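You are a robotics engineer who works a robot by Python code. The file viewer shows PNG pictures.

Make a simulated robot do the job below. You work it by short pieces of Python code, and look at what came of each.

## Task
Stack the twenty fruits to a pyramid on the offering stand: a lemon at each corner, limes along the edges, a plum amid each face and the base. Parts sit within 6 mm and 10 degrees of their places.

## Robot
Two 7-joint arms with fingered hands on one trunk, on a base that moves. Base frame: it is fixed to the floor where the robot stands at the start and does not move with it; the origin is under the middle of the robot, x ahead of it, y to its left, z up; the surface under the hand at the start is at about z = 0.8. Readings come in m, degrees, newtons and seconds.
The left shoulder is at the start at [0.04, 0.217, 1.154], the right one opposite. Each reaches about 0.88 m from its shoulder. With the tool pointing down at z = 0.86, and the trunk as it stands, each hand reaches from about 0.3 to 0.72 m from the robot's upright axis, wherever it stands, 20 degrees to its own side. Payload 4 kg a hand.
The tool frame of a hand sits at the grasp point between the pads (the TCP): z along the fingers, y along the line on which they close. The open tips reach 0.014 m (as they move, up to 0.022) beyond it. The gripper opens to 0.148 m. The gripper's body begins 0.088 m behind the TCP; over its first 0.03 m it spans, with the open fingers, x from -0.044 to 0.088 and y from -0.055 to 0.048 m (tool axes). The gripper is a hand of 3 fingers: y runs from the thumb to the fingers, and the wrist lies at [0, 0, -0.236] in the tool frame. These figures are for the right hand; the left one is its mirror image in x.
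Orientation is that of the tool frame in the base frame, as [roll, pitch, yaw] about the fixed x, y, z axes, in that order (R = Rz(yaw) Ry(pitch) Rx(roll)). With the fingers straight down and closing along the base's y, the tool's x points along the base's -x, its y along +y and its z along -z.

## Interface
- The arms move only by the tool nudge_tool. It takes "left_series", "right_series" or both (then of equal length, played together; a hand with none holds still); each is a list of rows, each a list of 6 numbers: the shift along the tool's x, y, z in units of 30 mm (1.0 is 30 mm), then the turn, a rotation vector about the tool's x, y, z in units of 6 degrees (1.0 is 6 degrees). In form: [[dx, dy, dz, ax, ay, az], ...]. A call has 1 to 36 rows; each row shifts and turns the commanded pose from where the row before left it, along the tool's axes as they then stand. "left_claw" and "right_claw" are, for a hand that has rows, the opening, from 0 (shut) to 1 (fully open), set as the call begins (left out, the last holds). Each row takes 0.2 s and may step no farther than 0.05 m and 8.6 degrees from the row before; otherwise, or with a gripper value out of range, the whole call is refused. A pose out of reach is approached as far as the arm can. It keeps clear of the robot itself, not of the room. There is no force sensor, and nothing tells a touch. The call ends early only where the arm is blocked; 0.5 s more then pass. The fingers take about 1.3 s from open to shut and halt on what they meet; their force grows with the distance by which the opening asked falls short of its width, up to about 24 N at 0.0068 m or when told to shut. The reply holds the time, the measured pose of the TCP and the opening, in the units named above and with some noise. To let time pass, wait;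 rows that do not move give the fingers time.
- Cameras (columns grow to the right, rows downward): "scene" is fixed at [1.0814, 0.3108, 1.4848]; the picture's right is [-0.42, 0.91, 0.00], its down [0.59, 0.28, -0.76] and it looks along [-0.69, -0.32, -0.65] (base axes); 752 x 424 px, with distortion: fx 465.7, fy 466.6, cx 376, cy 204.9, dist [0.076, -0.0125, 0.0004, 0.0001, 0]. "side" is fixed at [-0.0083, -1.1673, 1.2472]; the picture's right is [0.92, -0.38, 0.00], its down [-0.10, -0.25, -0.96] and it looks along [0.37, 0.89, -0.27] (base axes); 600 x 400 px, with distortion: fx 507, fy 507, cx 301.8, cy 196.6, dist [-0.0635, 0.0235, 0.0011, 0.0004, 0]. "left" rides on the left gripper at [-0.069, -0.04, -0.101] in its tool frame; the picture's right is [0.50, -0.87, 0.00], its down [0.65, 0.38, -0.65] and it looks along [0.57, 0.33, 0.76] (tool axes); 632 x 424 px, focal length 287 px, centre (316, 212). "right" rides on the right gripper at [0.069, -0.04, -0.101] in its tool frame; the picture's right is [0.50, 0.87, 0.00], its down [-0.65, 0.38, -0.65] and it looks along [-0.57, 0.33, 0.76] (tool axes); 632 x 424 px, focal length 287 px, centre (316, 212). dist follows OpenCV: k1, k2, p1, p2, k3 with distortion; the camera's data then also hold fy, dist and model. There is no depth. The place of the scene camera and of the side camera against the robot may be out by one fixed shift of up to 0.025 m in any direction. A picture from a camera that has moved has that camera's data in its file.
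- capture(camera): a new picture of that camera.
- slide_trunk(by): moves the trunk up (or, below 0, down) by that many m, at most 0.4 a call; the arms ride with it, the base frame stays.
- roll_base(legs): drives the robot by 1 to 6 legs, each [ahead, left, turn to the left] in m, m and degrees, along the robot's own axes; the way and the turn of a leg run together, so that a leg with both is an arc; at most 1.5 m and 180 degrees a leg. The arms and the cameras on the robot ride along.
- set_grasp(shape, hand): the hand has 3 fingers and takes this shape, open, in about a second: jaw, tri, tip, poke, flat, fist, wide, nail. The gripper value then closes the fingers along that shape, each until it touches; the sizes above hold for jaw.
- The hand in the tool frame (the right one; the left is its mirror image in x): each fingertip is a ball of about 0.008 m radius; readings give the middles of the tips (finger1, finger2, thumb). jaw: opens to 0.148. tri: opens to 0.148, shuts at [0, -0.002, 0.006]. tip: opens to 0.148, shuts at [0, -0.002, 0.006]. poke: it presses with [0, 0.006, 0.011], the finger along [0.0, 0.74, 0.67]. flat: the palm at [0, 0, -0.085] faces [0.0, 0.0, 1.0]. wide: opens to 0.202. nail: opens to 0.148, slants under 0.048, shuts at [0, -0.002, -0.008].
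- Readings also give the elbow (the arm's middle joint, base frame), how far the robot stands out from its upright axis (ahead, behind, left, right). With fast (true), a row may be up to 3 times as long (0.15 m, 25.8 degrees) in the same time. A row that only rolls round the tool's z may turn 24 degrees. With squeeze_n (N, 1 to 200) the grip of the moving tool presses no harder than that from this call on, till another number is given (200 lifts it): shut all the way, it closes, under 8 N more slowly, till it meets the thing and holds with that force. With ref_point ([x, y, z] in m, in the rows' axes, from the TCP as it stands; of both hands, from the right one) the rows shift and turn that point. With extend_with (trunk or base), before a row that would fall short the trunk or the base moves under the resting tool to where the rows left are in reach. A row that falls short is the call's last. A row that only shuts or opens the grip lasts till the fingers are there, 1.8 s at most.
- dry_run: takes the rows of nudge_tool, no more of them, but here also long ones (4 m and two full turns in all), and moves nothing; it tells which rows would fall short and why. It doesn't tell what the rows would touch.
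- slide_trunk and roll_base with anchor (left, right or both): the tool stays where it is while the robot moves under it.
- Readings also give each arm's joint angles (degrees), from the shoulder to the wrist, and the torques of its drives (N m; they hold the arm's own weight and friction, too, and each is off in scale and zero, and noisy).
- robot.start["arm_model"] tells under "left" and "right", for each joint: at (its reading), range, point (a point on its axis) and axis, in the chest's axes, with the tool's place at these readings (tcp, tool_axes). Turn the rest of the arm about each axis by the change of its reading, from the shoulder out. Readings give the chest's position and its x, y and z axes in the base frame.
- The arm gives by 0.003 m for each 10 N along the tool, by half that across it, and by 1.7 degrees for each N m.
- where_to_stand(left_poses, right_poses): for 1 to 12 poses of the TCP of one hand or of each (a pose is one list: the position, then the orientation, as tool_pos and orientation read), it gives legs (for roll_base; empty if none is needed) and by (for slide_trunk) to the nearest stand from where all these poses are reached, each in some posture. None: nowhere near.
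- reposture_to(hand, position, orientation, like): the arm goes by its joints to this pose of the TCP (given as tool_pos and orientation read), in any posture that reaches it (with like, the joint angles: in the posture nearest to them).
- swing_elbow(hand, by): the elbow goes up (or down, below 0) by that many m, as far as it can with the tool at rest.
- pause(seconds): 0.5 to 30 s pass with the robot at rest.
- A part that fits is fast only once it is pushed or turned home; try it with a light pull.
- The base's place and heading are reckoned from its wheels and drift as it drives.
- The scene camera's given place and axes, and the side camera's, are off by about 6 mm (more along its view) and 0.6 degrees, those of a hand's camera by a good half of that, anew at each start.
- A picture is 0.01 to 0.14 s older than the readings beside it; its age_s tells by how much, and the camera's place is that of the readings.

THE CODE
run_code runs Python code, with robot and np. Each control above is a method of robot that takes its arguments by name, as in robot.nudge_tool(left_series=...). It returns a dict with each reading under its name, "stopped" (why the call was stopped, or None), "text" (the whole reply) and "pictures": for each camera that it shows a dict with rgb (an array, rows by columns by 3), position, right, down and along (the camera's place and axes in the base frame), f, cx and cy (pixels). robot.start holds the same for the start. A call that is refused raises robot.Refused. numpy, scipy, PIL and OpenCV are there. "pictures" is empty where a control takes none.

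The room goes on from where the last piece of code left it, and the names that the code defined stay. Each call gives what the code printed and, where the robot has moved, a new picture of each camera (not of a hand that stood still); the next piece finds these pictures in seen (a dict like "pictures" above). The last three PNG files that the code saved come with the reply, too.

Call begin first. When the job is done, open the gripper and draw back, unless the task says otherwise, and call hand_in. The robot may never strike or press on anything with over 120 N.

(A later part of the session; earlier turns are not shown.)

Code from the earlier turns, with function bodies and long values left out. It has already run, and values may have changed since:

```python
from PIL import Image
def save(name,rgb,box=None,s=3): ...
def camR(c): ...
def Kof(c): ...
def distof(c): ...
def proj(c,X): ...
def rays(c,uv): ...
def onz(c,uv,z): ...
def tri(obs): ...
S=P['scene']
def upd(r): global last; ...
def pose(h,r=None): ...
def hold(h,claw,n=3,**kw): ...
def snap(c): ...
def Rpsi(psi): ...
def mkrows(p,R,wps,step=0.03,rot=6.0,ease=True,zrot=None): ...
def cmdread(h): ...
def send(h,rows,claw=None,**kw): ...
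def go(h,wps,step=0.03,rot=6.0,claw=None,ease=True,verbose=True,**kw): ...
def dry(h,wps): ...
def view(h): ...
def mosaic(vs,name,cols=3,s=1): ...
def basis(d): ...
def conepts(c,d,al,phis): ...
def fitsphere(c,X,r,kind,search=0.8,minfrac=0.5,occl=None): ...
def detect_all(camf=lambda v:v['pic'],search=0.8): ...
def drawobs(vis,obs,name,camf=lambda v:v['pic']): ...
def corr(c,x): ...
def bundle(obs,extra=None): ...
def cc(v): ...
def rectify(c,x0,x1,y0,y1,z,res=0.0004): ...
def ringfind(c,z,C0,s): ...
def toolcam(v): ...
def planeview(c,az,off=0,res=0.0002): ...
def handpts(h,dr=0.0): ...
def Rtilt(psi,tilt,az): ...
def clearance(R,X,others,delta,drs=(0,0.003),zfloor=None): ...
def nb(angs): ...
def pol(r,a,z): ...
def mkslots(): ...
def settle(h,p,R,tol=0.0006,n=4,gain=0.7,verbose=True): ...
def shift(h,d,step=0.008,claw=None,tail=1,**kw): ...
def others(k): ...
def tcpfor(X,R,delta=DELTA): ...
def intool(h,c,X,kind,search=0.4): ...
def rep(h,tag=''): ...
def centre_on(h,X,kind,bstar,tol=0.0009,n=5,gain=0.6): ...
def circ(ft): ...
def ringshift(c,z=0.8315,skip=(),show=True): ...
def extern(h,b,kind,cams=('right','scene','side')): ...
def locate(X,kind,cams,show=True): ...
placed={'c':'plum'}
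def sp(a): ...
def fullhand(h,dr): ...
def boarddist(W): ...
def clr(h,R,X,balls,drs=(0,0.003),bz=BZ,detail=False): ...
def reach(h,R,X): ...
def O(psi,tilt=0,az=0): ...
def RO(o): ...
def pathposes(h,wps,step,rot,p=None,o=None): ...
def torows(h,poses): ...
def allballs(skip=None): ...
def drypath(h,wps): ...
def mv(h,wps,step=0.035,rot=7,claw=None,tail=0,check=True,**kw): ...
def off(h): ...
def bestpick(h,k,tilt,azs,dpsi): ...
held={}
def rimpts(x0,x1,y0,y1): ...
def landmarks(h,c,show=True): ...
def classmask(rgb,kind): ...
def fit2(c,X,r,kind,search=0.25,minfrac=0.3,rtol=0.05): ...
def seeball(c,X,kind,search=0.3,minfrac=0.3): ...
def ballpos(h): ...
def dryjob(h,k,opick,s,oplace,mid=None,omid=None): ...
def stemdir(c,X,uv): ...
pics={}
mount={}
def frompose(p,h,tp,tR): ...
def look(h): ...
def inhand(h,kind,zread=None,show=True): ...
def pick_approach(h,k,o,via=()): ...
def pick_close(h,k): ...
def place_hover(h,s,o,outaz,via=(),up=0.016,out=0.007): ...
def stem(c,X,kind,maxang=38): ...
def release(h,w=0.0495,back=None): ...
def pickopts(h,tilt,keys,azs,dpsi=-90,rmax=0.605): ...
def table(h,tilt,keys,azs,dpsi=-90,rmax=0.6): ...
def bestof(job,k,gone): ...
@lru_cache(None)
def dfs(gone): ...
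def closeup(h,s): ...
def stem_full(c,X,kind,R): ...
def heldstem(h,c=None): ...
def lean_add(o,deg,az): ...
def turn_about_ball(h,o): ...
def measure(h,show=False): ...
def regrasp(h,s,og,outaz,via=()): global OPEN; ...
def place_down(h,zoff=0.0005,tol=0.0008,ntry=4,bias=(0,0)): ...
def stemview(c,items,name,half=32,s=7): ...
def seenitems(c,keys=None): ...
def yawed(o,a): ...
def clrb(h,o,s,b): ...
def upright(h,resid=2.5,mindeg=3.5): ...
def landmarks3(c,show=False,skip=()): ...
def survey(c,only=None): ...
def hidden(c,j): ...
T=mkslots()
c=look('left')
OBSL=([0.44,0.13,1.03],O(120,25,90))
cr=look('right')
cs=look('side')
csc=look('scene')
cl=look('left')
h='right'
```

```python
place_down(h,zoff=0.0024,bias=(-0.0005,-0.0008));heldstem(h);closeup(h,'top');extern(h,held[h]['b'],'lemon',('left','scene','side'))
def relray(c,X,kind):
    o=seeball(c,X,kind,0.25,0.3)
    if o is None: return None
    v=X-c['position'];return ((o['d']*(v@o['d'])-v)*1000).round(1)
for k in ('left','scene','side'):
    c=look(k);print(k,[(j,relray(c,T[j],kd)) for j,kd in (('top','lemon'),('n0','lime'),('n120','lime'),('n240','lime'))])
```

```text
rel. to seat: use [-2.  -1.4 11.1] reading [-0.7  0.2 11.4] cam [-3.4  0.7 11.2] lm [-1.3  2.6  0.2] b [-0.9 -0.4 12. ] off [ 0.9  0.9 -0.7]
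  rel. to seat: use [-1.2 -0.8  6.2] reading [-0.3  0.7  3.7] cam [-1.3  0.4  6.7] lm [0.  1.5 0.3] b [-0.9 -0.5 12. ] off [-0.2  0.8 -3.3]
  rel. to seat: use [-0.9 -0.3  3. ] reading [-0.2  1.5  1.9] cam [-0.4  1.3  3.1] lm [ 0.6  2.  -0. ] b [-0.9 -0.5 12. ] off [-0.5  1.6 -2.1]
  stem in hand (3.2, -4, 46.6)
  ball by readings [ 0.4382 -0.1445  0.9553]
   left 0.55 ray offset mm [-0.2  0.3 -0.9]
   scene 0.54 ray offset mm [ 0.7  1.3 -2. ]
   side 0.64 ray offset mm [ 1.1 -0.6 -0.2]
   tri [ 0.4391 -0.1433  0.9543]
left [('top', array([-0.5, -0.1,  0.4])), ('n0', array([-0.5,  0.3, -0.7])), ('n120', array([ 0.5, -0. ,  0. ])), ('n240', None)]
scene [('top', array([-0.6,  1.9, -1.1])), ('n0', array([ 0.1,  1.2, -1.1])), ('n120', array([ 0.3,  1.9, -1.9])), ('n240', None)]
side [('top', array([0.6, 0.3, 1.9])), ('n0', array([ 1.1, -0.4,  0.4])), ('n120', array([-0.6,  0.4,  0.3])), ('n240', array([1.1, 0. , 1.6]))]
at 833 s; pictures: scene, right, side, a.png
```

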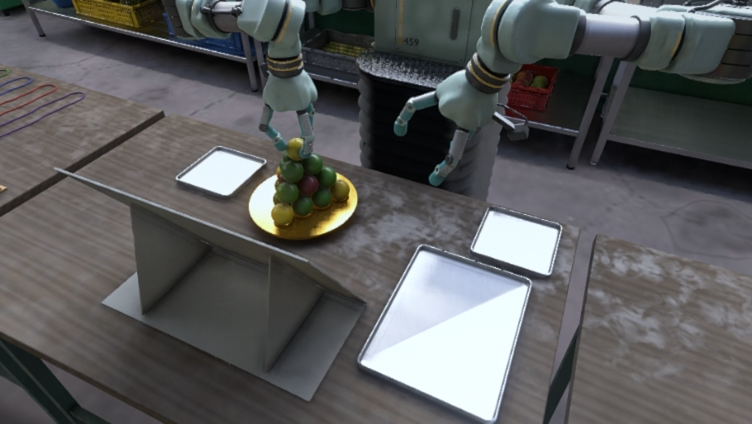

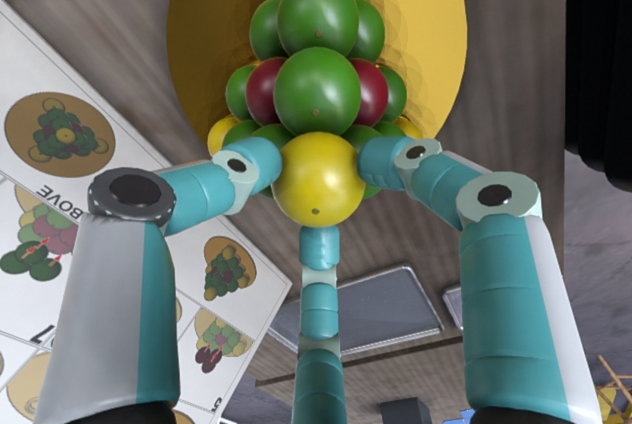

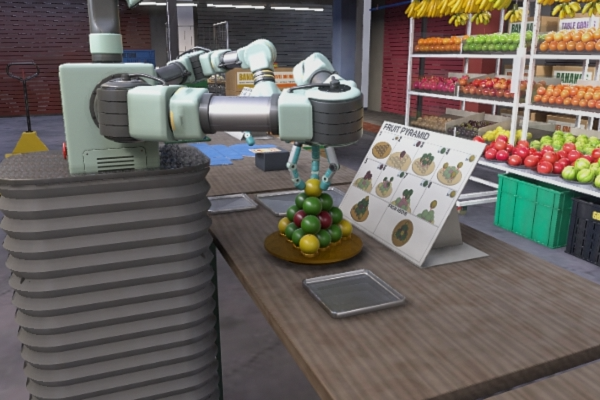

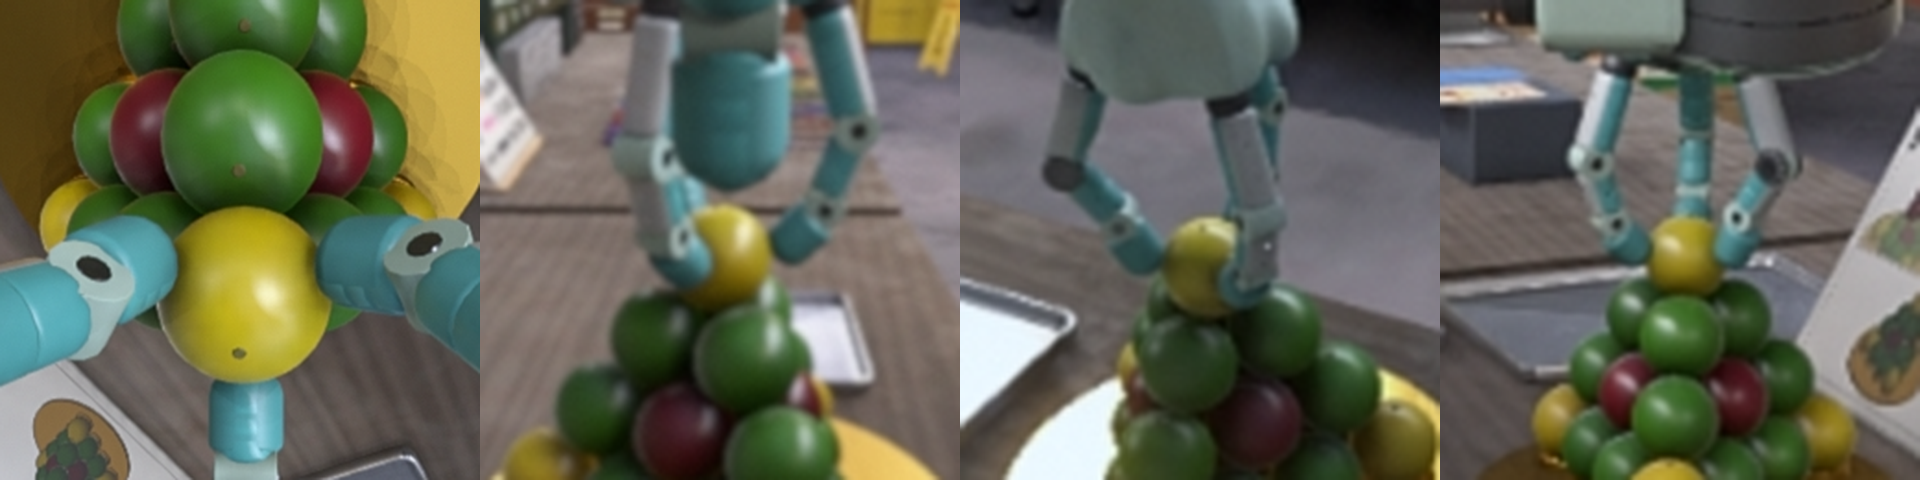

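```python
release(h,back=[0,0,1])
mv(h,[([0.43,-0.17,1.07],O(30))],claw=0.7,tail=1)
c=look(h);survey(c);print(landmarks3(c,True))
save('a.png',c['rgb'],(200,0,440,220),4)
stemview(c,seenitems(c,('top','n240','m240','k240')),'b.png',20,9)
```

```text
n240 0.77 off [0.4 1.9] stem (3.2, -69, 8.7)
    top 1.0 off [0.6 2.3] stem (4.6, -3, 42.6)
    m240 0.78 off [-0.2  1.8] stem (2.6, 80, 5.7)
    n240 0.78 off [0.2 2.2] stem (3.2, -69, 6.7)
    top 1.0 off [0.3 2.4] stem (3.9, -3, 41.2)
   lms [('m240', 0.78, np.float64(0.4)), ('n240', 0.78, np.float64(0.1)), ('top', 1.0, np.float64(0.2))]
[0.     0.0019 0.0007]
at 838 s; pictures: scene, right, side, a.png, b.png
```

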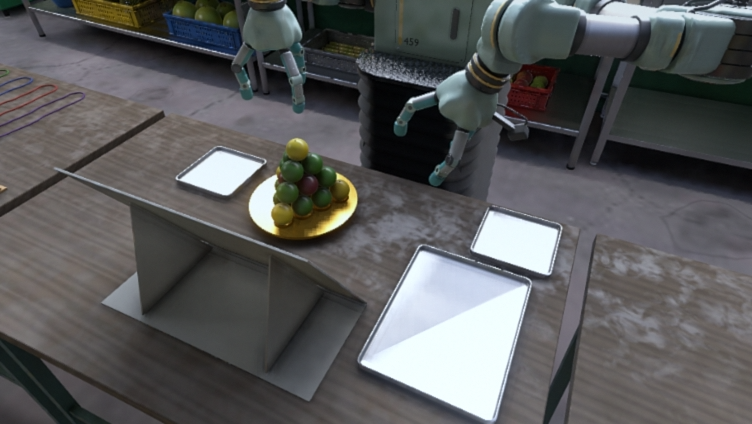

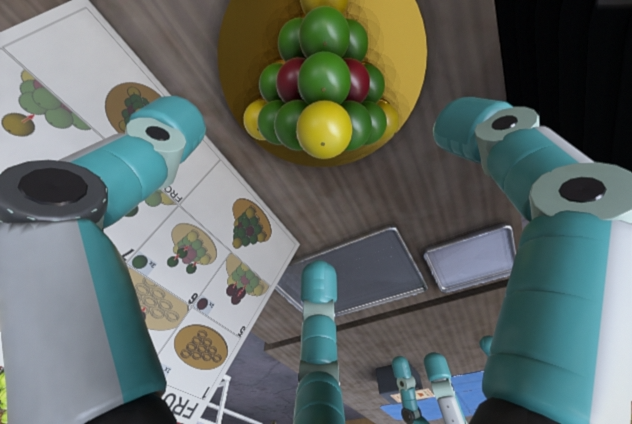

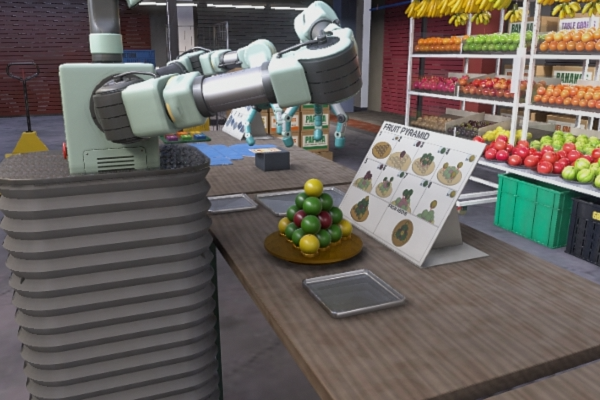

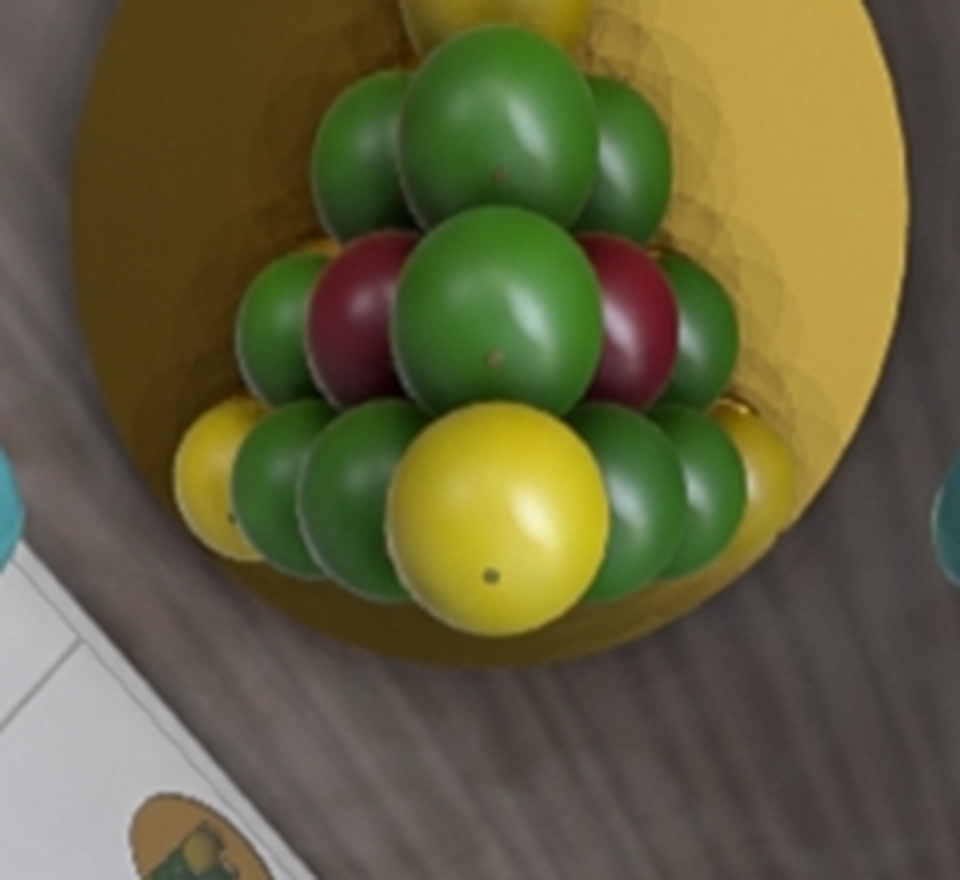

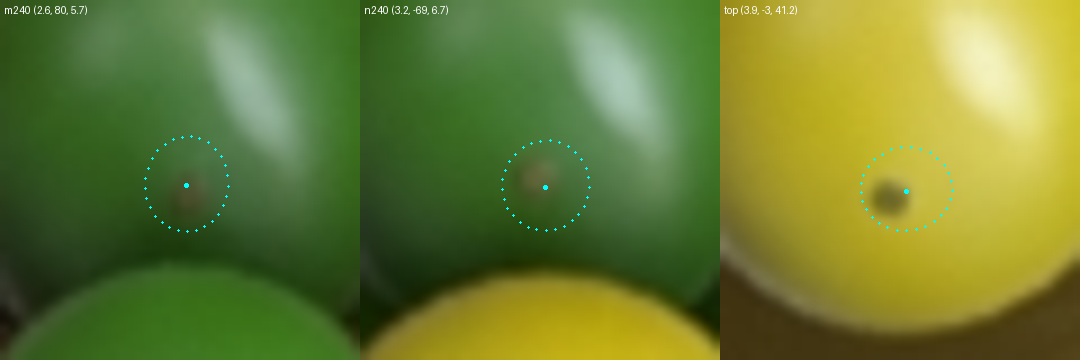

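```python
ctop=c
mv('right',[([0.40,-0.42,1.06],O(60,20,270))],claw=1.0,tail=1)
cl0=look('left')
mv('left',[([0.42,0.22,1.06],O(120,20,90))],claw=1.0,tail=1)
a0=look('side')
upd(robot.pause(seconds=20))
cr=look('right');cs=look('side');csc=look('scene');cl=look('left')
for j in placed:
    ob=[(cc_,o['uv']) for cc_ in (cr,cs,ctop,csc,cl,cl0) if not hidden(cc_,j) for o in [seeball(cc_,T[j],placed[j],0.2,0.35)] if o]
    if len(ob)>1:
        errs=[]
        for cc_,uv in ob:
            d=rays(cc_,uv)[0];v=T[j]-cc_['position'];errs.append(round(float(np.linalg.norm(d*(v@d)-v))*1000,1))
        print(j,placed[j],'ray misses mm',errs)
    else: print(j,placed[j],'views',len(ob))
print('creep px',[(seeball(cs,T[j],placed[j])['uv']-seeball(a0,T[j],placed[j])['uv']).round(2) for j in ('top','n240','k240')])
save('a.png',np.hstack([S['rgb'],csc['rgb']]),None,1.25)
pics['m']=cl
ims=[]
for k,cc_,half in (('left',cl,75),('right',cr,85),('scene',csc,62),('side',cs,55)):
    u=proj(cc_,[0.438,-0.146,0.885])[0];im=Image.fromarray(cc_['rgb']).crop((int(u[0]-half),int(u[1]-half),int(u[0]+half),int(u[1]+half))).resize((480,480),Image.LANCZOS)
    ims.append(np.array(im.rotate(180) if k in mount else im))
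save('b.png',np.hstack(ims),None,1)
```

```text
c plum views 0
a330 lime ray misses mm [3.0, 2.4]
a270 lime ray misses mm [1.9, 2.0]
a210 lime views 1
a30 lime ray misses mm [1.9, 0.5, 2.6]
a150 lime views 1
a90 lime ray misses mm [1.8, 0.3, 1.4]
k240 lemon ray misses mm [2.2, 1.5]
k120 lemon ray misses mm [2.3, 1.0, 0.2]
k0 lemon ray misses mm [0.7, 1.1, 1.2, 1.8, 1.2]
p300 plum ray misses mm [2.2, 1.7]
p180 plum views 1
p60 plum ray misses mm [2.4, 0.6, 2.0]
m0 lime ray misses mm [0.8, 1.1, 1.8, 2.4, 0.9]
m240 lime ray misses mm [1.5, 1.7, 1.8]
m120 lime ray misses mm [2.4, 0.6, 0.9]
n0 lime ray misses mm [1.4, 1.5, 1.9, 2.4, 1.0]
n240 lime ray misses mm [1.5, 1.7, 2.1]
n120 lime ray misses mm [2.4, 0.7, 0.9]
top lemon ray misses mm [1.2, 1.9, 2.2, 1.7, 2.1, 0.4]
creep px [array([-0.02, -0.  ]), array([-0.02,  0.02]), array([0., 0.])]
at 863 s; pictures: scene, right, left, side, a.png, b.png
```

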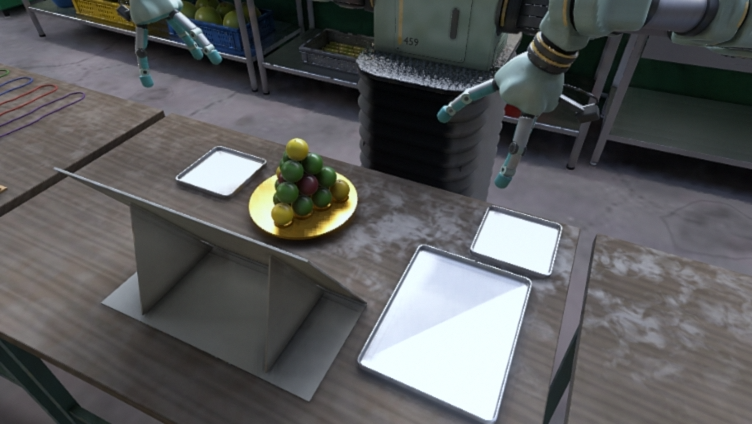

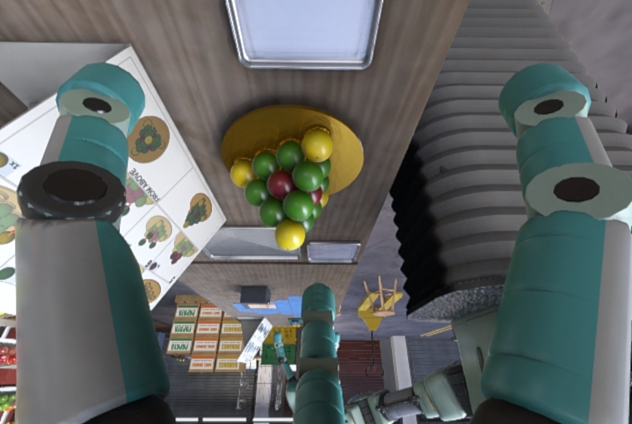

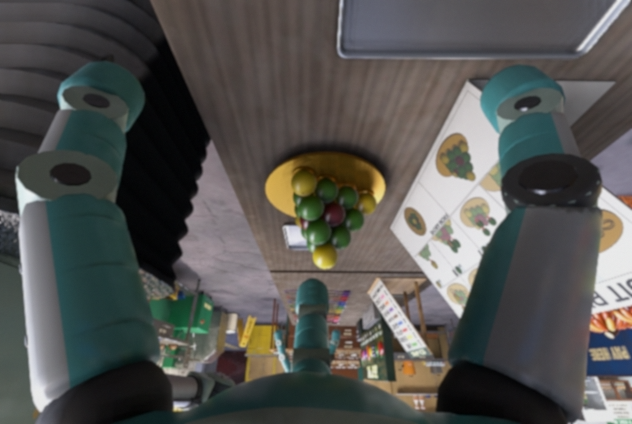

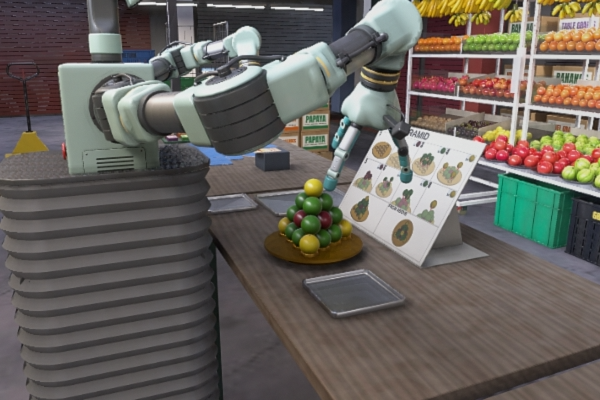

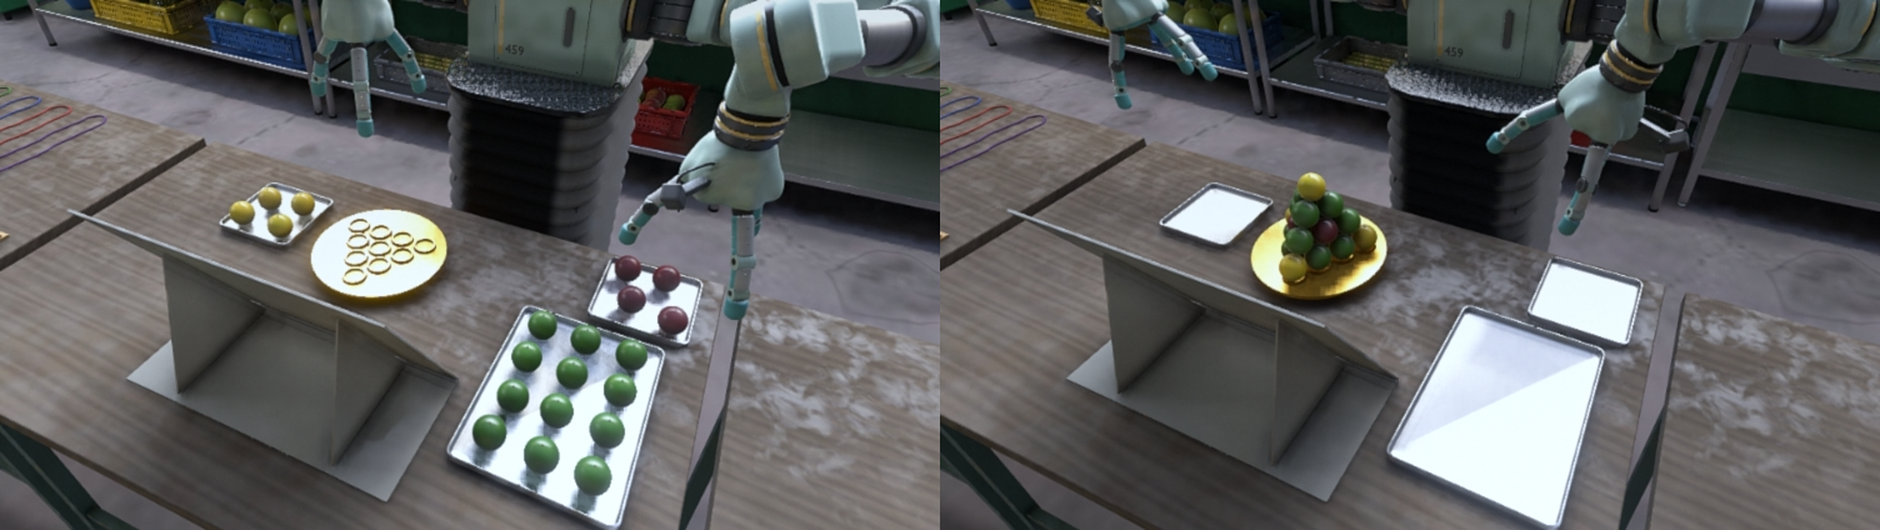

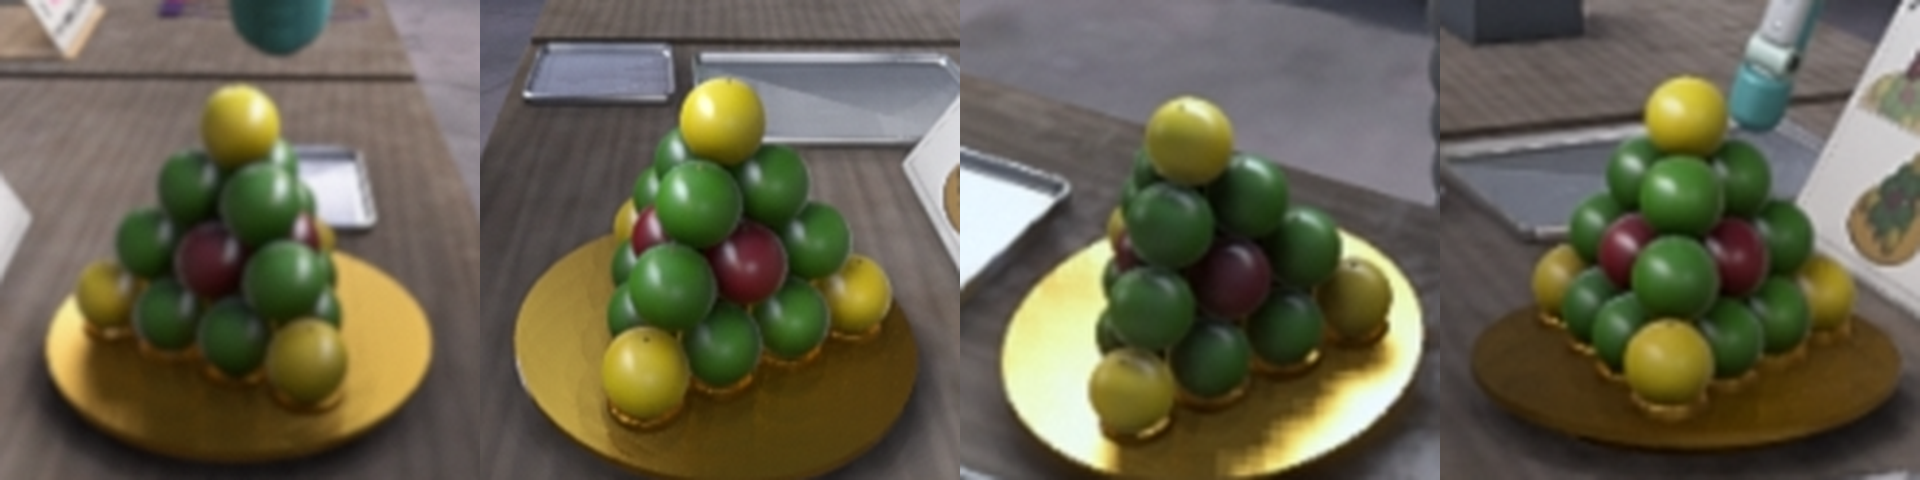

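Request:
hand_in()

```text
Handed in.
```

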